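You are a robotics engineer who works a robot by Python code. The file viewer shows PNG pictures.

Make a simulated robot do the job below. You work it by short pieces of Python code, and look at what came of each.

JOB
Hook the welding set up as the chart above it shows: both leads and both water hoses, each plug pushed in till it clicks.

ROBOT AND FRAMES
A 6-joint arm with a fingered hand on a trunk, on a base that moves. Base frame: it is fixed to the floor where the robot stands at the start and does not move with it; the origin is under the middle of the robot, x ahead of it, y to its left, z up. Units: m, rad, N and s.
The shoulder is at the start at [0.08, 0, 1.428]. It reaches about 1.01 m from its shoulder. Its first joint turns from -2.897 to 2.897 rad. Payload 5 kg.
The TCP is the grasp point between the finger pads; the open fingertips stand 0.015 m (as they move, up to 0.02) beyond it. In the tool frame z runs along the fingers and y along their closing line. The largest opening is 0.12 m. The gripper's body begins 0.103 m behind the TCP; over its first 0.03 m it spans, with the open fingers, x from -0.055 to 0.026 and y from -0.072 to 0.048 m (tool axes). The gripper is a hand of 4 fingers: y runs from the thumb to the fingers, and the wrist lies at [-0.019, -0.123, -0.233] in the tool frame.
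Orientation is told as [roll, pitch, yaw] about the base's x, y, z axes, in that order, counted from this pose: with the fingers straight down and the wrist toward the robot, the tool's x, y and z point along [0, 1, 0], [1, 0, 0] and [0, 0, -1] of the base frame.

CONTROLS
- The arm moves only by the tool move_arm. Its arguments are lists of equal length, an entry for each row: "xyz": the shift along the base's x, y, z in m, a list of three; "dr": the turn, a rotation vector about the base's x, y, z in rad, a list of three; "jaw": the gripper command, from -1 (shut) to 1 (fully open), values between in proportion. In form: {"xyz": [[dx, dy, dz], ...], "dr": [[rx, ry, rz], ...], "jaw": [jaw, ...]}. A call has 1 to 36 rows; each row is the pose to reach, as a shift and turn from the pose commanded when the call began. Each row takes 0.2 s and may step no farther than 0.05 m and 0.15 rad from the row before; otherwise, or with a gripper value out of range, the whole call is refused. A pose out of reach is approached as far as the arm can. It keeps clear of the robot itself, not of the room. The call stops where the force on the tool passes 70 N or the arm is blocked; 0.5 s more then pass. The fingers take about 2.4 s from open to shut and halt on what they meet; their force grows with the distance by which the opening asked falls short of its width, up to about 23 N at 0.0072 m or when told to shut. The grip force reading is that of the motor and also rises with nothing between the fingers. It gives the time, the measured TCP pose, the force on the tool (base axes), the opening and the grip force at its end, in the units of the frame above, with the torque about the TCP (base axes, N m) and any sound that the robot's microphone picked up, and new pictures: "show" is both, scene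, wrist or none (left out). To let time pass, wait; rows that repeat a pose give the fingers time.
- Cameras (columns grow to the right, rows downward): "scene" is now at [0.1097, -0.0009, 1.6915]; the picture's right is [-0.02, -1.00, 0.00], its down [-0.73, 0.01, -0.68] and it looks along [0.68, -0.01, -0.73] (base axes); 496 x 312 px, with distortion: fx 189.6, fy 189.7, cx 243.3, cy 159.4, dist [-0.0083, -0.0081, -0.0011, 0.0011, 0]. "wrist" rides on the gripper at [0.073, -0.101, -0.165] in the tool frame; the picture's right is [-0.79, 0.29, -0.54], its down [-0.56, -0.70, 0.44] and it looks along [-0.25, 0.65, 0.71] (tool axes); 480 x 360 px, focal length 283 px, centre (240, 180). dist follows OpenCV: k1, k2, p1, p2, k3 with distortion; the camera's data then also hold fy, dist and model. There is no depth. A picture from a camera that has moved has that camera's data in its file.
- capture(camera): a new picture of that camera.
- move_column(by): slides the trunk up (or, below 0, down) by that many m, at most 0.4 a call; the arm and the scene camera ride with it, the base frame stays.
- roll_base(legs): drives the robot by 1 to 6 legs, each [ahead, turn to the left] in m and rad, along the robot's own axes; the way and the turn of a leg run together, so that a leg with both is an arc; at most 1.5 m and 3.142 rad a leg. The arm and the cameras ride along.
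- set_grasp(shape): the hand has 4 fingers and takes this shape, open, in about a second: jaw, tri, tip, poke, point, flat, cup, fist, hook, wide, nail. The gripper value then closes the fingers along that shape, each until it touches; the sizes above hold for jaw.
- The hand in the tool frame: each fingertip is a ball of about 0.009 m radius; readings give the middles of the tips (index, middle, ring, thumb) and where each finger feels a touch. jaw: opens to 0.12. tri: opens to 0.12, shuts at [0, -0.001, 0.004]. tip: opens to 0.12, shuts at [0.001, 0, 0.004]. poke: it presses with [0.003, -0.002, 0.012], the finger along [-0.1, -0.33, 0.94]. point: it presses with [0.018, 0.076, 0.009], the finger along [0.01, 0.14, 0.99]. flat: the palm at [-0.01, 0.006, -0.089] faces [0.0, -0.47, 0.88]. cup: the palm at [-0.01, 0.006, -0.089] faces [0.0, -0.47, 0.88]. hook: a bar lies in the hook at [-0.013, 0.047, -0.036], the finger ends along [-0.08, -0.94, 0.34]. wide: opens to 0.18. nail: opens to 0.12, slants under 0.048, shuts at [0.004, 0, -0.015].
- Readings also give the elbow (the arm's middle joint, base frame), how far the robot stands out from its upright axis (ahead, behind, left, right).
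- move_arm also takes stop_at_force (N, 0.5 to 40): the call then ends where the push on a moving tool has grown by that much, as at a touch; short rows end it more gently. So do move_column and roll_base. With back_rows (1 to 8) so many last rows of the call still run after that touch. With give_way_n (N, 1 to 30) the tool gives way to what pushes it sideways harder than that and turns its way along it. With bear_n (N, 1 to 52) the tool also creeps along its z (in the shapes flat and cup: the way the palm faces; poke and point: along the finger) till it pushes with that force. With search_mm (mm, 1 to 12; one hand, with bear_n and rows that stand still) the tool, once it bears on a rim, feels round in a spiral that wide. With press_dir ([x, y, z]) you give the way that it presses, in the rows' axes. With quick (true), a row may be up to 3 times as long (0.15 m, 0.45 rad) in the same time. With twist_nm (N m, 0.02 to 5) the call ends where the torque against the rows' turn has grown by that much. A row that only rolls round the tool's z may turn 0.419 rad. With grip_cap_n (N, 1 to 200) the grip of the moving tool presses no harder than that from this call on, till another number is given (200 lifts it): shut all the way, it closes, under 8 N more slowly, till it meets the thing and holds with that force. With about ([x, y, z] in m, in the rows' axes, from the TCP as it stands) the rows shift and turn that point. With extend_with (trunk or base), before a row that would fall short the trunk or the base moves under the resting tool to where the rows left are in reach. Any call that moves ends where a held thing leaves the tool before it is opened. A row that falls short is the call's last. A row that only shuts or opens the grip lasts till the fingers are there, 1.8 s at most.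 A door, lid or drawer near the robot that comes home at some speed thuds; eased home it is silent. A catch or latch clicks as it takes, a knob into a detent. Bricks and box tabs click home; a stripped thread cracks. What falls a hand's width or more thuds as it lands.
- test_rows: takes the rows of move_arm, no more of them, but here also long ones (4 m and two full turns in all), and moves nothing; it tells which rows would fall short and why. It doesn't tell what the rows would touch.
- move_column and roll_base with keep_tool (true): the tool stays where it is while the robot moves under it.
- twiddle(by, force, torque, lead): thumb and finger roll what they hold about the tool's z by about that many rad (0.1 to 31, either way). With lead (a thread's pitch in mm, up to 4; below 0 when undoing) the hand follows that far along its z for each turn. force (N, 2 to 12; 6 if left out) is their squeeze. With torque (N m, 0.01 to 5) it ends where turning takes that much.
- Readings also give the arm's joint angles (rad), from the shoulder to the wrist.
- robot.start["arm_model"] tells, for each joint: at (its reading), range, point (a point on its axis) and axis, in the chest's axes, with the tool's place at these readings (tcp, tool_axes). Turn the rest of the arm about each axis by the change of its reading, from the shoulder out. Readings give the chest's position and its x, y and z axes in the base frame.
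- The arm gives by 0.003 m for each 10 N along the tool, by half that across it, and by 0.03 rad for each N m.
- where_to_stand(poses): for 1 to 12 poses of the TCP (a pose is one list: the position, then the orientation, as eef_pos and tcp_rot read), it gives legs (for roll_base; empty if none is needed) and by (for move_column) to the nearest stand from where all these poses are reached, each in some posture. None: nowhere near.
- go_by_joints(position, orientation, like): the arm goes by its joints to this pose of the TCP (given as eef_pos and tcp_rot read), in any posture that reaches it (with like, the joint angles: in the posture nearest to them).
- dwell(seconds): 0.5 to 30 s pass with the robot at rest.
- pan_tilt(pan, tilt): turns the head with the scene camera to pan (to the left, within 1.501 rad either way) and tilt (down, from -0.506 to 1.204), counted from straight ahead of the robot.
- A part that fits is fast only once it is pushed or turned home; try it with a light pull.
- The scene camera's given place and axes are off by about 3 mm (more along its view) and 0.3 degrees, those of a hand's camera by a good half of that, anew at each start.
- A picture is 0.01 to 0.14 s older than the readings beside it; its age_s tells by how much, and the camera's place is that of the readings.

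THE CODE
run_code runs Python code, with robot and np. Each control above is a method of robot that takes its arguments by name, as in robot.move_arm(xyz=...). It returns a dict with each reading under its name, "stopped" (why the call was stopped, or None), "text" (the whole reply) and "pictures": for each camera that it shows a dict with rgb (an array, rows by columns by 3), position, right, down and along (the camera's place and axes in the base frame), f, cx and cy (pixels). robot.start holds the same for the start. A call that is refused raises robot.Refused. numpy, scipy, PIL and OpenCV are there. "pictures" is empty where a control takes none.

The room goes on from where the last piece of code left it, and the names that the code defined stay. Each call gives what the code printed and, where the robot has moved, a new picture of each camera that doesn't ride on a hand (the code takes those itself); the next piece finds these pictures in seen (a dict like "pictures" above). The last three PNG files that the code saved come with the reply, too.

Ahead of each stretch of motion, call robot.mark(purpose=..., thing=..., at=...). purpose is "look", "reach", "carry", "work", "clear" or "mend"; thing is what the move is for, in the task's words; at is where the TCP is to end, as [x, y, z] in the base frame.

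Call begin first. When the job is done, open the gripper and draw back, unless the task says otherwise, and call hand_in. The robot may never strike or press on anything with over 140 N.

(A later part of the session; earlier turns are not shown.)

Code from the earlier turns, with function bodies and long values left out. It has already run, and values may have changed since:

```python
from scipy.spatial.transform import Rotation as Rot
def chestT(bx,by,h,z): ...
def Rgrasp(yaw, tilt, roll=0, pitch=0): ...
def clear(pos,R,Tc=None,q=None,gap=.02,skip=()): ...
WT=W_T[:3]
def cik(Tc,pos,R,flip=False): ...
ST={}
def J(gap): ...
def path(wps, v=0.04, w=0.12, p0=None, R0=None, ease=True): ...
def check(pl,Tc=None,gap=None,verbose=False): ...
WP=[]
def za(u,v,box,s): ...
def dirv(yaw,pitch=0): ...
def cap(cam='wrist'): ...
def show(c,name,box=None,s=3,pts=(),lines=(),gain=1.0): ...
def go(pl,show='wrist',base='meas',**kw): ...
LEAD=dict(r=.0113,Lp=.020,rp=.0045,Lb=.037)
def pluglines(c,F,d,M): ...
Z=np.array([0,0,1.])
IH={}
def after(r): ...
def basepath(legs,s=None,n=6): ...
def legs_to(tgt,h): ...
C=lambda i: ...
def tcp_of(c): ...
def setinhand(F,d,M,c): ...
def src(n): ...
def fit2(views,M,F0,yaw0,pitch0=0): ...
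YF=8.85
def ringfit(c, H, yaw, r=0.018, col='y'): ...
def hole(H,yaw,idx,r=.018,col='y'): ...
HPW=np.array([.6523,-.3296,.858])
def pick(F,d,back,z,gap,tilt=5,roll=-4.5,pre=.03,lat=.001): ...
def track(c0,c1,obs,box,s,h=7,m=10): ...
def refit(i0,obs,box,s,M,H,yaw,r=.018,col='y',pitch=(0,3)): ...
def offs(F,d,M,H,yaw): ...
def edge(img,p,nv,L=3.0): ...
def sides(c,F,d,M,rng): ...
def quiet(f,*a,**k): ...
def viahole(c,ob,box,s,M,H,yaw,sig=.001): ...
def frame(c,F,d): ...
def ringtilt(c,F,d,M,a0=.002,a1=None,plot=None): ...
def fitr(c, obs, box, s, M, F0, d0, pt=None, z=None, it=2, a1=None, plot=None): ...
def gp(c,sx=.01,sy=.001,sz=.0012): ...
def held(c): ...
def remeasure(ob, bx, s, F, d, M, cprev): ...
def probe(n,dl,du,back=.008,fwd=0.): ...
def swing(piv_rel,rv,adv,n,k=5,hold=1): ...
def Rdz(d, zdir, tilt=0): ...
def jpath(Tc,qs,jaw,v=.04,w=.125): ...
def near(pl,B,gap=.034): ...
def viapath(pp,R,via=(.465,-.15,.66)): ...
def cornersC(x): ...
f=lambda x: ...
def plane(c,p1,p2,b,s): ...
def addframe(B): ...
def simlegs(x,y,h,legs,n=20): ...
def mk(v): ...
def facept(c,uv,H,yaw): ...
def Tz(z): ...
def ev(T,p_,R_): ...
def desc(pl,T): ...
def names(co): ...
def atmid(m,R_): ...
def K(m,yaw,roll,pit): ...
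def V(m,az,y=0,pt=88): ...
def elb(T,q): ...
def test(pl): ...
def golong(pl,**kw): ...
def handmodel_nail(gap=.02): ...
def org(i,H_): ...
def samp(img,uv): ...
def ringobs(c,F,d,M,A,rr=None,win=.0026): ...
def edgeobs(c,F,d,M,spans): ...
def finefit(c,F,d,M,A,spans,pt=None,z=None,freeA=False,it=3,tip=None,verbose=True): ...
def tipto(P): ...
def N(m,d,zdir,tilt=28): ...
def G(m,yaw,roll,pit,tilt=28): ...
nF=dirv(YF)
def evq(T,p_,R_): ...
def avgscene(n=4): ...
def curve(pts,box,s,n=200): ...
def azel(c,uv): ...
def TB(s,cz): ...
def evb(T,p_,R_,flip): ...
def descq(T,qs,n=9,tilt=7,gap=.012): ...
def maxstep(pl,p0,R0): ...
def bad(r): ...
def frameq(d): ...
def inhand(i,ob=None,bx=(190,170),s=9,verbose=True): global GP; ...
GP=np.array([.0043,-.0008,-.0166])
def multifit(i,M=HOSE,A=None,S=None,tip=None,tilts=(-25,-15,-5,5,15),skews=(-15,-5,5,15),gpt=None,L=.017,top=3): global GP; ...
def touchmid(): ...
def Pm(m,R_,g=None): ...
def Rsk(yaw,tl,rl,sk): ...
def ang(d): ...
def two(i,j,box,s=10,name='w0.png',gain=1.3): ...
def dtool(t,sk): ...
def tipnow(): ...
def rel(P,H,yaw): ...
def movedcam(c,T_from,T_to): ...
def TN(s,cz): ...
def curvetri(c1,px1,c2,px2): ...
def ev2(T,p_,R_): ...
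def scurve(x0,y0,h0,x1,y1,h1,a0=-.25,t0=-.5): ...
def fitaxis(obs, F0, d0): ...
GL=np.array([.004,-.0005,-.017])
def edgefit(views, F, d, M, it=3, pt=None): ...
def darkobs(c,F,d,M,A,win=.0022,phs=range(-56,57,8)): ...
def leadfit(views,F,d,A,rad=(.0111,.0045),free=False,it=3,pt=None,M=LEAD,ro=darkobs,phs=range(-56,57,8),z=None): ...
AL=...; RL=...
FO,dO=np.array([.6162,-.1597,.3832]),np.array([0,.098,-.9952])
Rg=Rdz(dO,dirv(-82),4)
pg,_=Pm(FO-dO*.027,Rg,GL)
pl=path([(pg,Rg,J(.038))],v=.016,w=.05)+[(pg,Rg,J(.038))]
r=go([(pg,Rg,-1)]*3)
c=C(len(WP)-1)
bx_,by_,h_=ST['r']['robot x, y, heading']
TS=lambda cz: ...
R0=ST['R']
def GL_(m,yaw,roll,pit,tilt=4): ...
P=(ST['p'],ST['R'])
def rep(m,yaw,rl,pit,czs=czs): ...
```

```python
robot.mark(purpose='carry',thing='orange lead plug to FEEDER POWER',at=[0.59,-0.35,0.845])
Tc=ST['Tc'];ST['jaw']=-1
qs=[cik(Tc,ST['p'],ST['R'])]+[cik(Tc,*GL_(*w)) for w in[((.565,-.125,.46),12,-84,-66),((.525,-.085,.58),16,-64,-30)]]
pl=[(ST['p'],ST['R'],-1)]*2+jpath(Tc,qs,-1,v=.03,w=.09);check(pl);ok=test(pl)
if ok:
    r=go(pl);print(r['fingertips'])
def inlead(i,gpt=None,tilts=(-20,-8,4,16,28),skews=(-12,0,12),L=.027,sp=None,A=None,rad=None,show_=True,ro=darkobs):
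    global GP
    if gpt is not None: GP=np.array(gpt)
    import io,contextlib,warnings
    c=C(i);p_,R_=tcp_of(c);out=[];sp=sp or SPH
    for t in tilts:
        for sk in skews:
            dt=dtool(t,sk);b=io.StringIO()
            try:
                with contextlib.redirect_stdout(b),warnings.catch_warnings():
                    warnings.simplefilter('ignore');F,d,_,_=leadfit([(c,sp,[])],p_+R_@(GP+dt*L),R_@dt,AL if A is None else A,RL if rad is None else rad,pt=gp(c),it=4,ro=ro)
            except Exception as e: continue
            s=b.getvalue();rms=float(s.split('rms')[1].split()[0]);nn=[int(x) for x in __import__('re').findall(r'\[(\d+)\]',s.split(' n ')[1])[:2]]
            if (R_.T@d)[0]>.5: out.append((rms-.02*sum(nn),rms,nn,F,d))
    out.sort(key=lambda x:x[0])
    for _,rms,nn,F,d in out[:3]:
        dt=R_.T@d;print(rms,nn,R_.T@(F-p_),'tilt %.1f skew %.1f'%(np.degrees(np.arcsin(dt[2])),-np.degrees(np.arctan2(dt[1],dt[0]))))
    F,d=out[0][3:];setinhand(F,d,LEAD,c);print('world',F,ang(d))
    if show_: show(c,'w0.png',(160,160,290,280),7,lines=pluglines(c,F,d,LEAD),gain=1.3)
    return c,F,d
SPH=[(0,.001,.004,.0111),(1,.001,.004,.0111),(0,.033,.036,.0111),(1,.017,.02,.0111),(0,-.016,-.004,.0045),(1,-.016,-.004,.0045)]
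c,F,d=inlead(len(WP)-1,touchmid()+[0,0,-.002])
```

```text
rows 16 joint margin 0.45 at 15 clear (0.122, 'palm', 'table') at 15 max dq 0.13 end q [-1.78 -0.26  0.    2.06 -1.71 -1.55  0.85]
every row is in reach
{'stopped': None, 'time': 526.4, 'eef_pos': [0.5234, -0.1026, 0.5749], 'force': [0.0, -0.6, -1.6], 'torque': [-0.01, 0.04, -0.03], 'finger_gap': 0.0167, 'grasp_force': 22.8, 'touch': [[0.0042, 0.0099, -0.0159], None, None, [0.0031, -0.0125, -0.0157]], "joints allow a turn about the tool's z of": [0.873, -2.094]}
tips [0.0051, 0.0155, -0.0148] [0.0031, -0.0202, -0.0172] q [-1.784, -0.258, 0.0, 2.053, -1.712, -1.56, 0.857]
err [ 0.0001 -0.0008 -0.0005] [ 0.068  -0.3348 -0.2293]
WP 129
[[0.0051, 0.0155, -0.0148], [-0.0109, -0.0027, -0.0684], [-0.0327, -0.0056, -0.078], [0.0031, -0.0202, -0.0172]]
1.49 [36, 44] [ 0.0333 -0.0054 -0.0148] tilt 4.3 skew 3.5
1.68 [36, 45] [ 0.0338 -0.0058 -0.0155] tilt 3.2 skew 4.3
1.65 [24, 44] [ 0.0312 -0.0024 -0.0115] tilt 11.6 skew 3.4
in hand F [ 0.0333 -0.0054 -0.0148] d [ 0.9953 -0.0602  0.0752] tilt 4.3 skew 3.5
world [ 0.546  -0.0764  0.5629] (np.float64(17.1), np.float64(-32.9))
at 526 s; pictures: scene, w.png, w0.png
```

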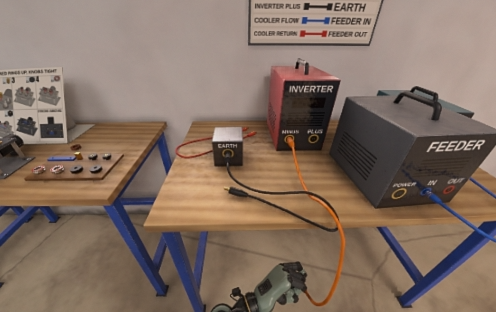

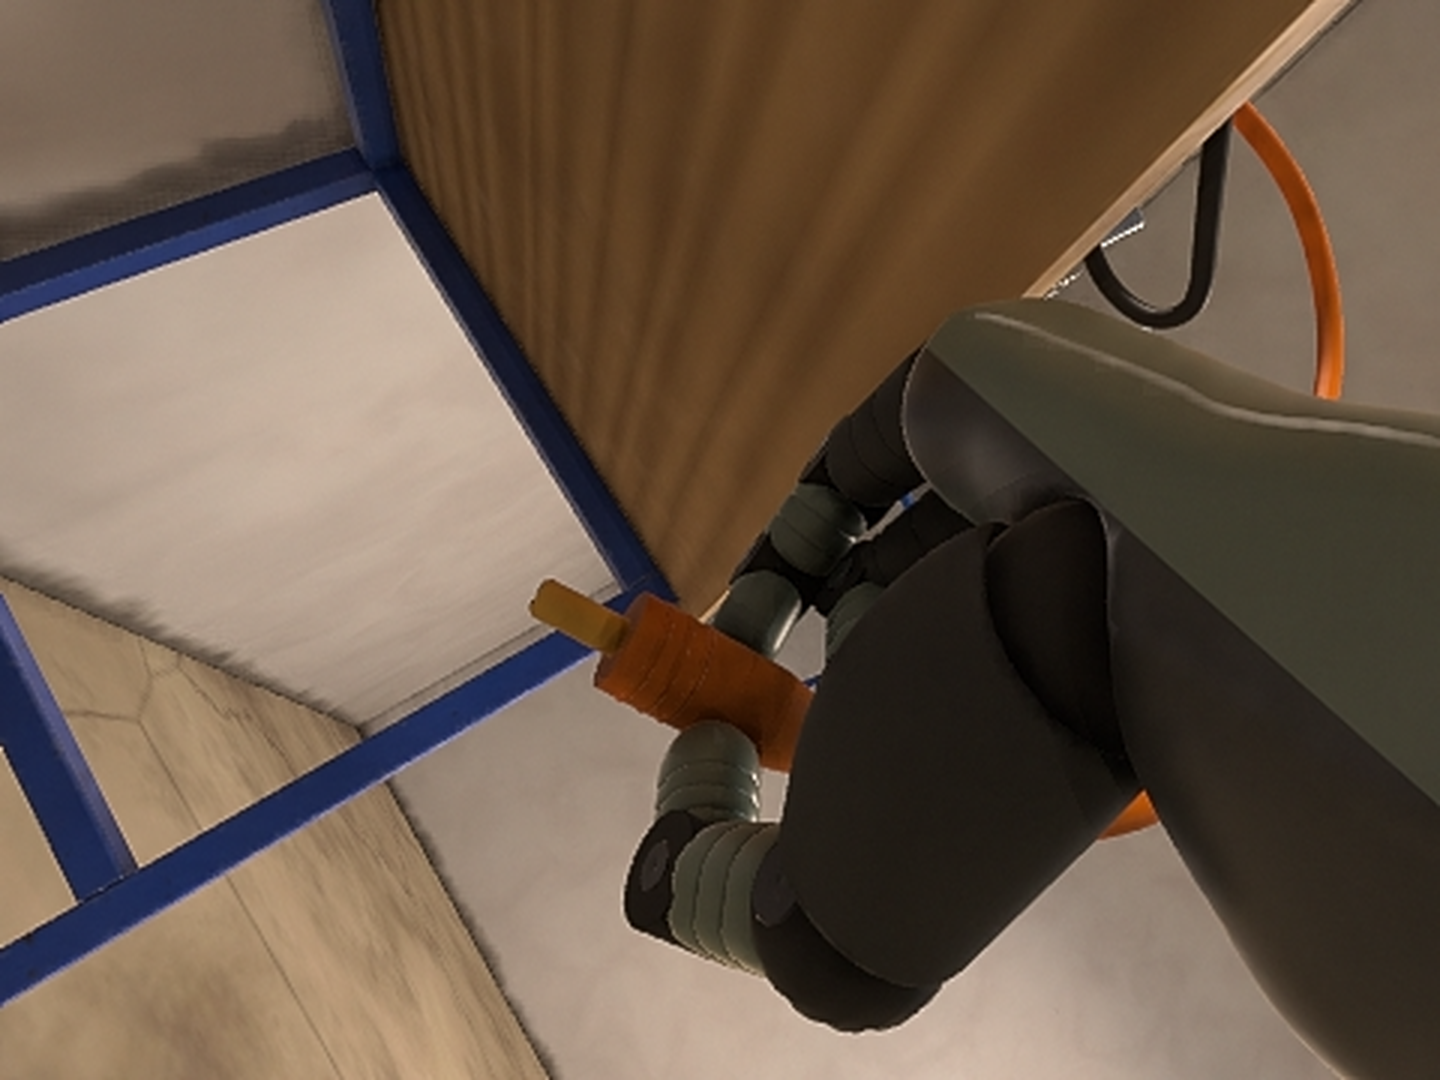

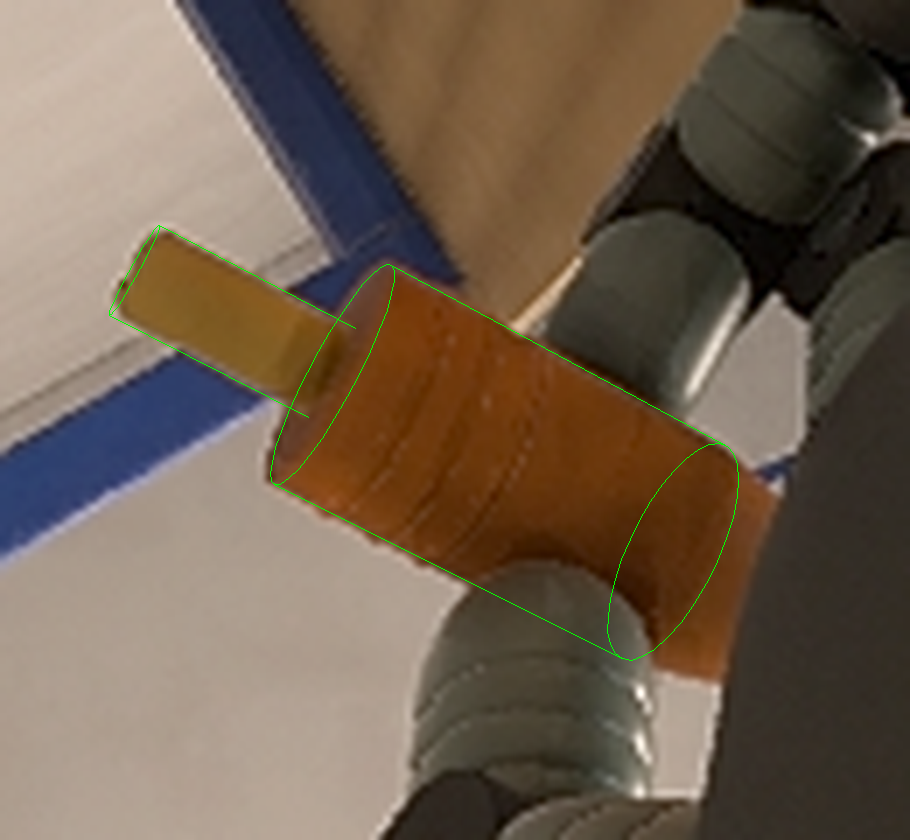

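```python
SC3=avgscene(4);show(SC3,'s0.png',(215,160,375,312),7,gain=1.2)
show(C(129),'w0.png',(340,20,460,140),7,gain=1.3)
```

```text
at 526 s; pictures: s0.png, w0.png
```

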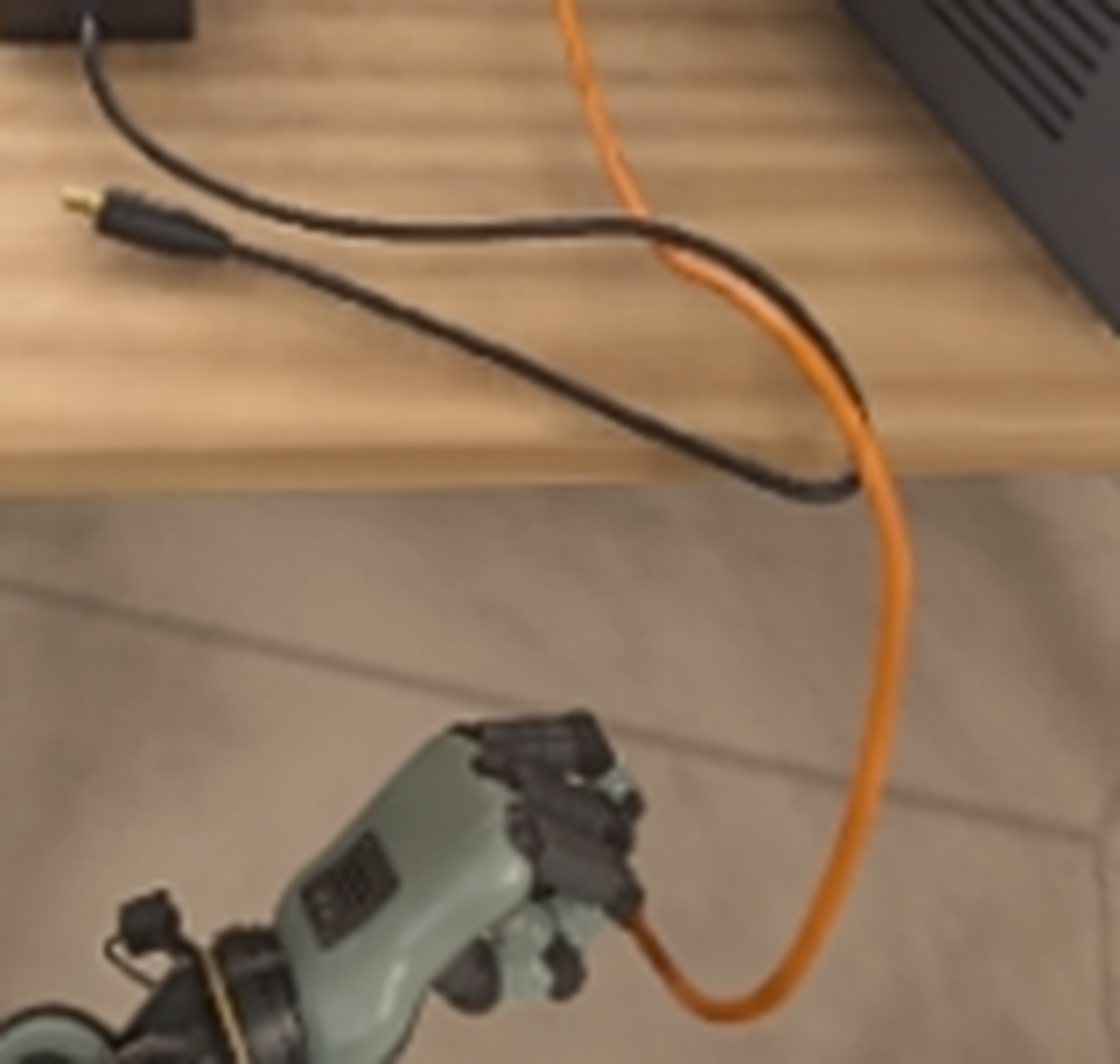

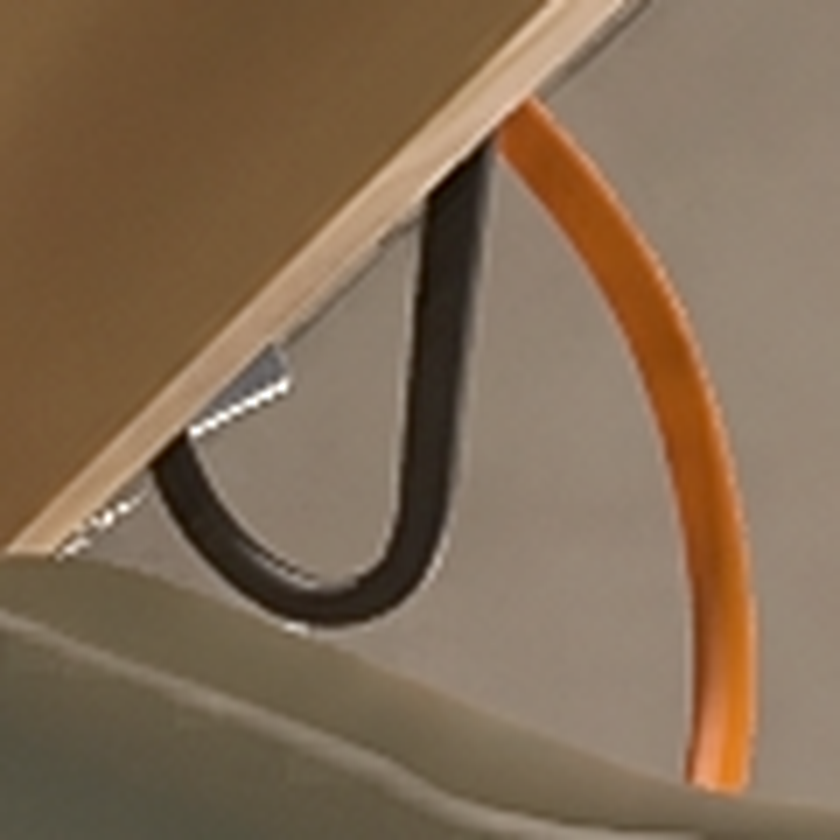

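```python
bS=(215,160,375,312);bW=(340,20,460,140)
sb=[za(u,v,bS,7) for u,v in[(600,405),(680,445),(760,480),(815,492),(850,482),(868,445),(860,405),(830,350)]]
wb=[za(u,v,bW,7) for u,v in[(460,180),(440,350),(420,550),(330,608),(240,560),(170,455)]]
BU=curvetri(C(129),wb,SC3,sb)
so=[za(u,v,bS,7) for u,v in[(690,265),(790,335),(850,425),(885,490),(900,560),(885,720),(855,840),(800,975),(730,1015),(640,925)]]
wo=[za(u,v,bW,7) for u,v in[(520,120),(640,290),(700,450),(725,650),(718,780)]]
OU=curvetri(C(129),wo,SC3,so)
for w in[((.49,-.06,.60),20,-55,-20),((.49,-.05,.76),22,-42,-8),((.485,-.045,.64),20,-55,-18),((.485,-.045,.80),20,-55,-18),((.49,-.05,.9),20,-42,5)]: rep(*w)
```

```text
[ 0.588 -0.075  0.808] [0.0002, 0.0002]
[ 0.574 -0.095  0.81 ] [0.0, 0.0]
[ 0.555 -0.123  0.817] [0.0, 0.0]
[ 0.559 -0.142  0.818] [0.0004, 0.0004]
[ 0.57  -0.132  0.797] [0.0001, 0.0001]
[ 0.587 -0.118  0.784] [0.0, 0.0]
[ 0.603 -0.1    0.867] [0.0002, 0.0002]
[ 0.571 -0.111  0.877] [0.0003, 0.0003]
[ 0.545 -0.119  0.873] [0.0002, 0.0002]
[ 0.517 -0.129  0.86 ] [0.0001, 0.0001]
[ 0.501 -0.131  0.841] [0.0002, 0.0002]
[ 0.49 -0.06  0.6 ] 20 -55 -20 wrist [0.38 0.16 0.63] (0.117, 'palm', 'table') [0.16, 0.16, 0.16, 0.16, -9.0, -9.0]
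[ 0.49 -0.05  0.76] 22 -42 -8 wrist [0.38 0.16 0.84] (0.066, 'cam', 'table') [-0.08, 0.08, 0.18, 0.18, 0.18, 0.18]
[ 0.48 -0.04  0.64] 20 -55 -18 wrist [0.37 0.18 0.67] (0.094, 'knuck', 'table') [-0.03, -0.03, -0.03, -0.03, -0.03, -9.0]
[ 0.48 -0.04  0.8 ] 20 -55 -18 wrist [0.37 0.18 0.83] (0.072, 'cam', 'table') [-0.05, -0.03, -0.03, -0.03, -0.03, -0.03]
[ 0.49 -0.05  0.9 ] 20 -42 5 wrist [0.37 0.15 0.97] (0.154, 'cam', 'table') [-0.41, -0.14, 0.0, 0.14, 0.14, 0.14]
at 526 s; pictures: none, as the robot has not moved
```

```python
Tc=ST['Tc'];P=GL_((.497,-.064,.605),19,-54,-18)
pl=path([(*P,-1)],v=.02,w=.08);check(pl);ok=test(pl)
if ok:
    r=go(pl,show='none')
    r=robot.move_column(by=.22);after(r);c=cap()
    c,F,d=inlead(len(WP)-1,touchmid()+[0,0,-.001]);show(c,'w.png',s=2)
    cs=cap('scene');show(cs,'s0.png',(215,160,375,312),6,gain=1.2)
```

```text
rows 5 joint margin 0.29 at 4 clear (0.108, 'palm', 'table') at 4 max dq 0.05 end q [-1.89 -0.27  0.    2.23 -1.63 -1.72  0.9 ]
every row is in reach
{'stopped': None, 'time': 527.8, 'eef_pos': [0.4974, -0.0793, 0.5978], 'force': [-0.8, 0.1, -1.8], 'torque': [0.0, 0.06, 0.0], 'finger_gap': 0.0167, 'grasp_force': 23.0, 'touch': [[0.0045, 0.0101, -0.0157], None, None, [0.0024, -0.0126, -0.0168]], "joints allow a turn about the tool's z of": [0.524, -0.873]}
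tips [0.0051, 0.0155, -0.0148] [0.0031, -0.0202, -0.0172] q [-1.894, -0.271, 0.0, 2.239, -1.628, -1.716, 0.895]
err [0.0011 0.     0.0012] [0.2067 0.2782 0.208 ]

{'stopped': None, 'time': 530.7, 'eef_pos': [0.4965, -0.0786, 0.8174], 'force': [0.1, 0.6, -1.2], 'torque': [-0.02, 0.01, 0.03], 'finger_gap': 0.0165, 'grasp_force': 23.3, 'touch': [[0.0047, 0.0103, -0.0162], None, None, [0.0037, -0.0119, -0.0168]]}
tips [0.0063, 0.0164, -0.0148] [0.0039, -0.0192, -0.0169] q [-1.894, -0.269, 0.0, 2.234, -1.628, -1.717, 0.897]
WP 130
1.32 [36, 43] [ 0.0335 -0.0041 -0.0161] tilt 2.2 skew 0.9
1.4 [35, 43] [ 0.0343 -0.0052 -0.0176] tilt 0.1 skew 2.0
1.48 [36, 42] [ 0.0333 -0.0038 -0.0157] tilt 2.1 skew 1.1
in hand F [ 0.0335 -0.0041 -0.0161] d [ 0.9991 -0.0165  0.0383] tilt 2.2 skew 0.9
world [ 0.5228 -0.0531  0.8154] (np.float64(21.3), np.float64(-17.9))
at 531 s; pictures: scene, w0.png, w.png, s0.png
```

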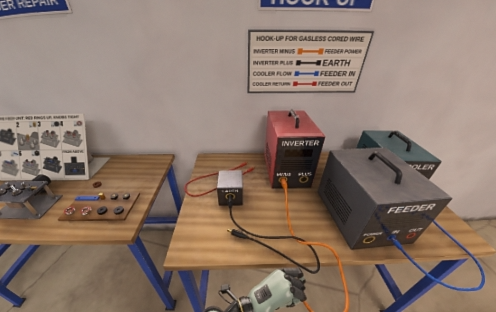

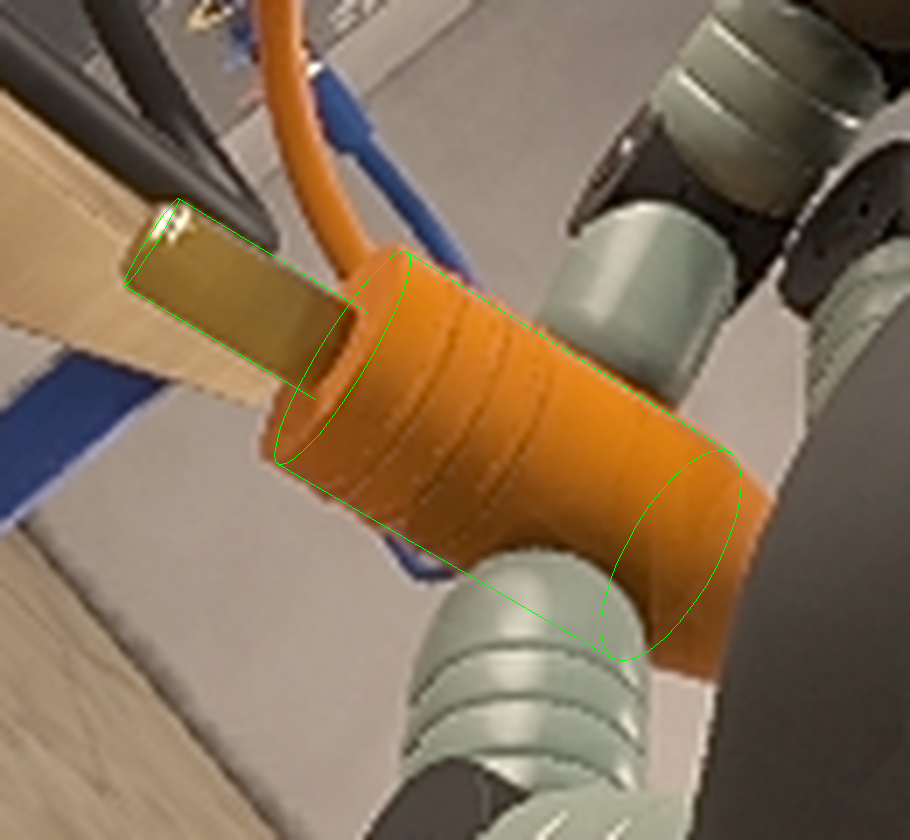

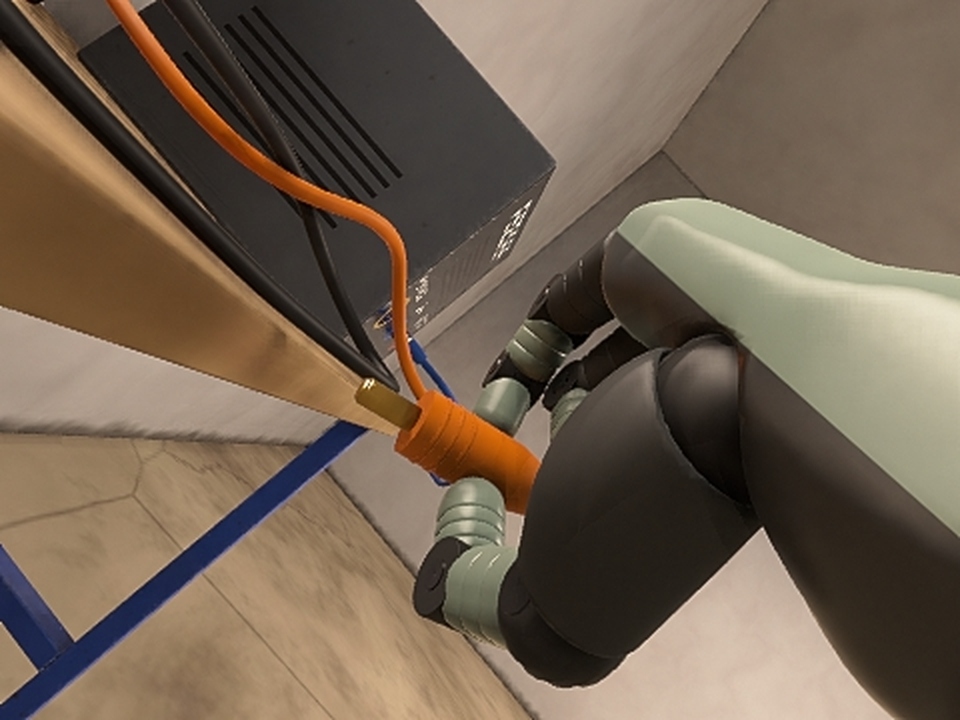

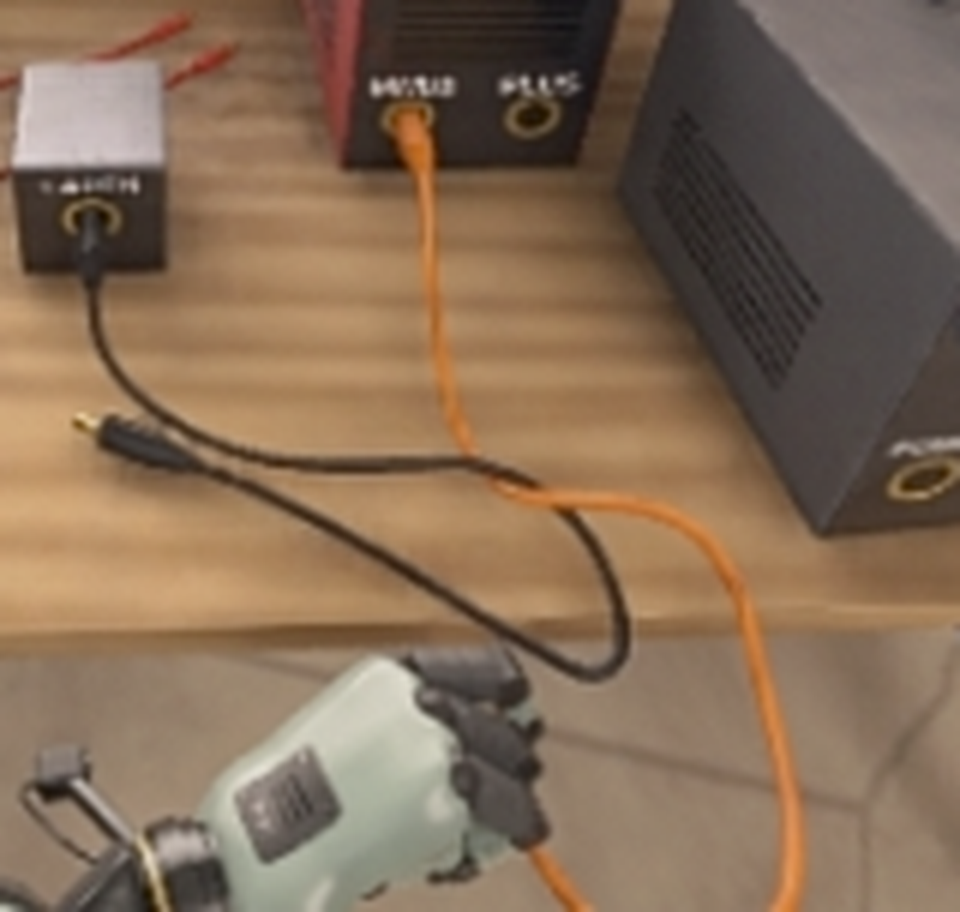

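```python
czs2=(1.33,1.37,1.41)
WS=[((.52,-.09,1.02),12,-48,0),((.54,-.17,1.04),-8,-42,14),((.545,-.27,1.0),-22,-36,12),((.55,-.335,.92),-10,-32,6),(HPW-nF*.085+Z*.005,YF-2,-30,0)]
for w in WS: rep(*w,czs=czs2)
r=robot.move_column(by=1.37-ST['Tc'][2,3]);after(r)
Tc=ST['Tc']
qs=[cik(Tc,ST['p'],ST['R'])]+[cik(Tc,*GL_(*w)) for w in WS[:3]]
pl=jpath(Tc,qs,-1,v=.03,w=.09);check(pl);ok=test(pl)
if ok and not r['stopped']:
    r=go(pl);c,F,d=inlead(len(WP)-1,touchmid()+[0,0,-.001])
    cs=cap('scene');show(cs,'s0.png',(215,160,375,312),6,gain=1.2)
```

```text
[ 0.52 -0.09  1.02] 12 -48 0 wrist [0.43 0.14 1.07] (0.206, 'knuck', 'feed') [0.27, 0.27, 0.28]
[ 0.54 -0.17  1.04] -8 -42 14 wrist [0.52 0.07 1.11] (0.141, 'index', 'feed') [0.2, 0.21, 0.22]
[ 0.55 -0.27  1.  ] -22 -36 12 wrist [ 0.57 -0.04  1.09] (0.086, 'thumb', 'feed') [0.2, 0.22, 0.24]
[ 0.55 -0.34  0.92] -10 -32 6 wrist [ 0.54 -0.11  1.03] (0.068, 'thumb', 'feed') [0.53, 0.58, 0.63]
[ 0.57 -0.34  0.86] 6.85 -30 0 wrist [ 0.5  -0.14  0.99] (0.067, 'palm', 'feed') [0.68, 0.68, 0.68]

{'stopped': None, 'time': 534.4, 'eef_pos': [0.4975, -0.0784, 1.0157], 'force': [0.2, -0.3, -1.0], 'torque': [0.09, -0.03, 0.05], 'finger_gap': 0.0153, 'grasp_force': 23.0, 'touch': [[0.0061, 0.0105, -0.0158], None, None, [0.0046, -0.0134, -0.0154]]}
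tips [0.0063, 0.0164, -0.0148] [0.0058, -0.0195, -0.0169] q [-1.894, -0.269, 0.0, 2.238, -1.628, -1.716, 0.895]
rows 14 joint margin 0.20 at 9 clear (0.086, 'thumb', 'feed') at 13 max dq 0.09 end q [-1.19  0.12  0.    1.93 -1.37 -1.79  1.41]
every row is in reach
{'stopped': None, 'time': 538.0, 'eef_pos': [0.541, -0.2813, 0.9873], 'force': [0.0, 1.4, -0.4], 'torque': [0.03, -0.07, -0.04], 'finger_gap': 0.0159, 'grasp_force': 23.5, 'touch': [[0.008, 0.0102, -0.015], None, None, [0.0063, -0.013, -0.0155]], "joints allow a turn about the tool's z of": [0.349, -2.618]}
tips [0.0073, 0.0155, -0.0143] [0.0058, -0.0195, -0.0169] q [-1.187, 0.126, 0.0, 1.92, -1.374, -1.794, 1.407]
err [ 0.0001 -0.0015  0.0011] [-0.1334  0.0895 -0.178 ]
WP 131
1.33 [36, 45] [ 0.0363 -0.0048 -0.0186] tilt -5.1 skew 1.9
1.22 [35, 34] [ 0.0316 -0.0041 -0.0175] tilt -8.6 skew 4.6
1.86 [30, 23] [ 0.034  -0.0119 -0.0305] tilt -30.1 skew 20.5
in hand F [ 0.0363 -0.0048 -0.0186] d [ 0.9955 -0.033  -0.0884] tilt -5.1 skew 1.9
world [ 0.573  -0.2761  1.0071] (np.float64(-15.2), np.float64(17.8))
at 538 s; pictures: scene, w.png, w0.png, s0.png
```

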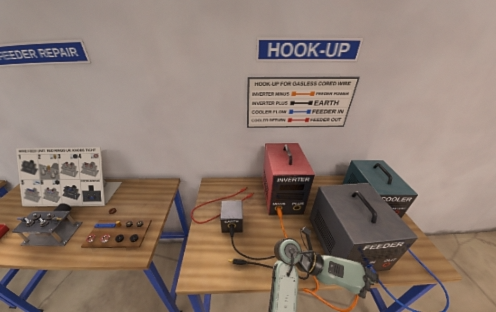

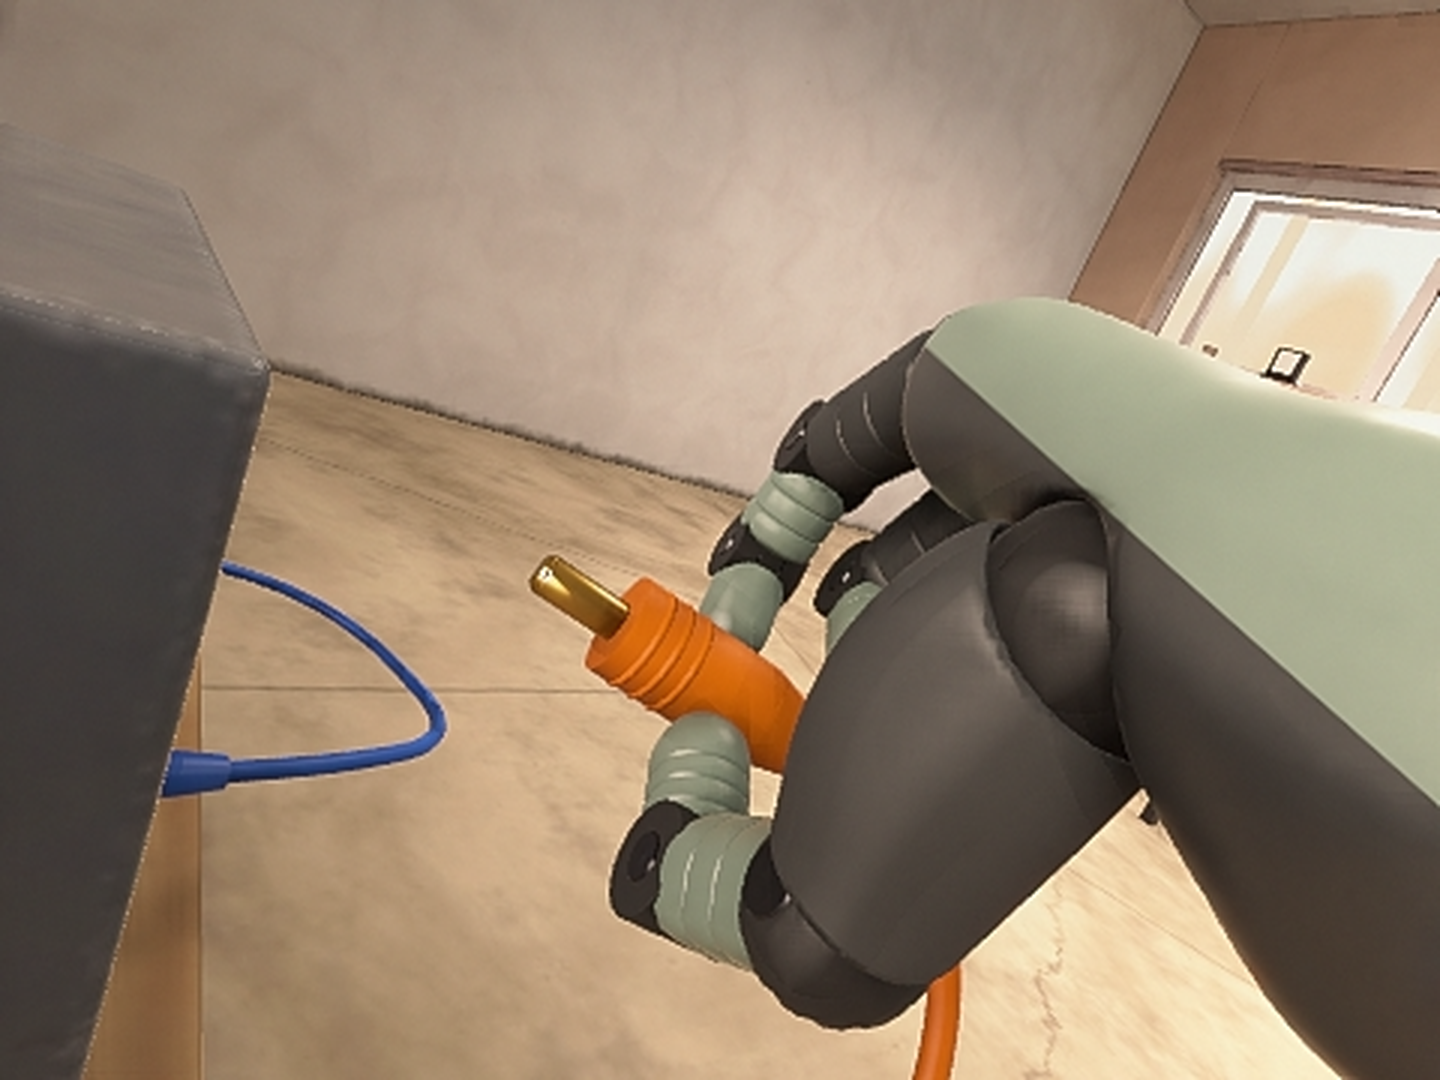

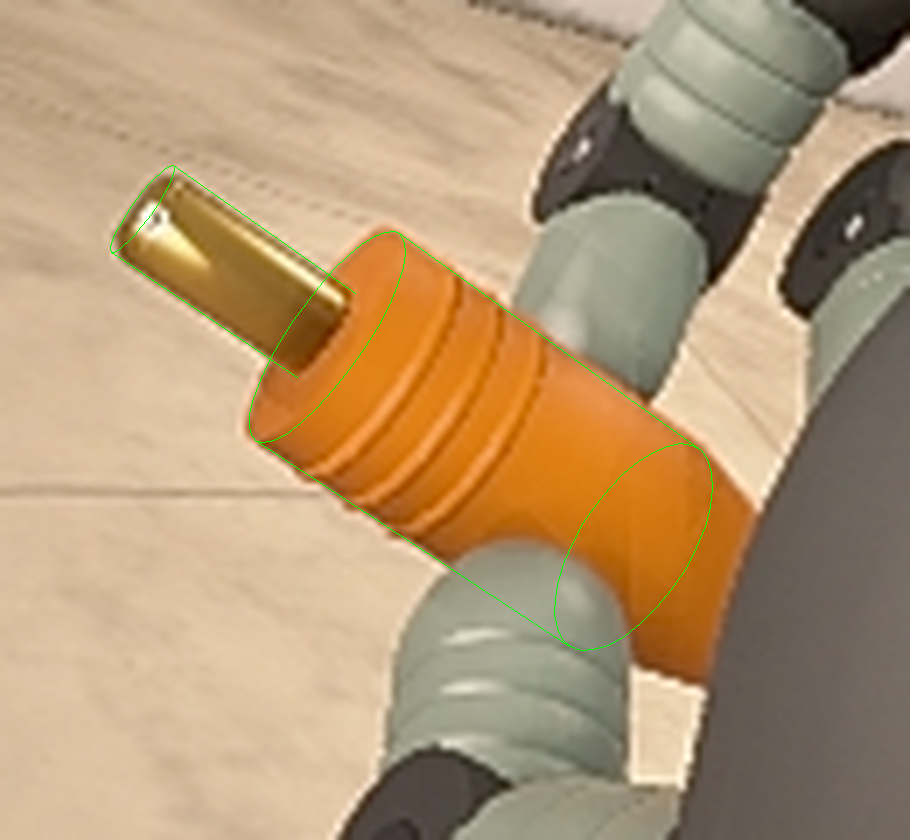

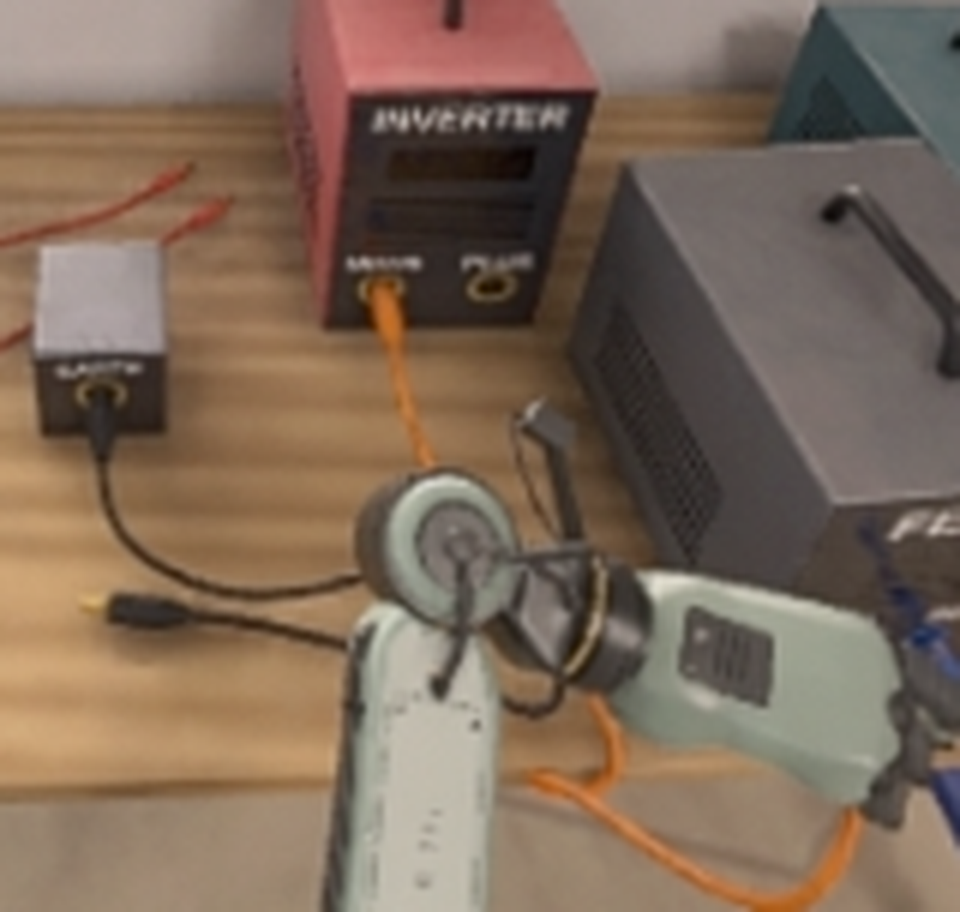

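```python
HPW=np.array([.6524,-.330,.8577])
Tc=ST['Tc']
Rh=Rsk(YF,-2,-30,1);tipT=IH['F']+IH['d']*.02;print(ang(Rh@IH['d']))
Pend=(HPW-nF*.032+Z*.002-Rh@tipT,Rh)
qs=[cik(Tc,ST['p'],ST['R']),cik(Tc,*GL_((.55,-.335,.915),-8,-32,3)),cik(Tc,*Pend)]
pl=jpath(Tc,qs,-1,v=.025,w=.08);check(pl);ok=test(pl)
if ok:
    r=go(pl+[pl[-1]]);c,F,d=inlead(len(WP)-1,touchmid()+[0,0,-.001]);print(offs(F,d,LEAD,HPW,YF))
    cs=cap('scene');show(cs,'s0.png',(245,190,405,312),6,gain=1.2)
```

```text
(np.float64(11.2), np.float64(2.2))
rows 10 joint margin 0.24 at 0 clear (0.058, 'palm', 'feed') at 9 max dq 0.08 end q [-0.92  0.01  0.    1.74 -1.03 -1.17  1.14]
every row is in reach
{'stopped': None, 'time': 540.5, 'eef_pos': [0.5658, -0.3571, 0.8468], 'force': [1.1, 1.3, -0.7], 'torque': [0.05, -0.02, -0.08], 'finger_gap': 0.0165, 'grasp_force': 23.3, 'touch': [[0.0081, 0.0102, -0.0166], None, None, [0.006, -0.013, -0.0157]], "joints allow a turn about the tool's z of": [1.571, -2.967]}
tips [0.0083, 0.0157, -0.0143] [0.0062, -0.0202, -0.0174] q [-0.916, 0.014, 0.0, 1.738, -1.037, -1.166, 1.141]
err [-0.0005 -0.0006  0.0006] [-0.0549  0.0191 -0.0837]
WP 132
1.74 [36, 44] [ 0.0368 -0.0029 -0.0196] tilt -8.4 skew -1.1
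1.77 [36, 44] [ 0.0363 -0.0022 -0.0194] tilt -4.2 skew 1.4
1.77 [33, 30] [ 0.0334 -0.0047 -0.022 ] tilt -8.9 skew 4.9
in hand F [ 0.0368 -0.0029 -0.0196] d [ 0.9892  0.019  -0.1456] tilt -8.4 skew -1.1
world [ 0.6    -0.3401  0.8602] (np.float64(10.1), np.float64(6.4))
[-0.0334 -0.0015  0.0047]
at 542 s; pictures: scene, w.png, w0.png, s0.png
```

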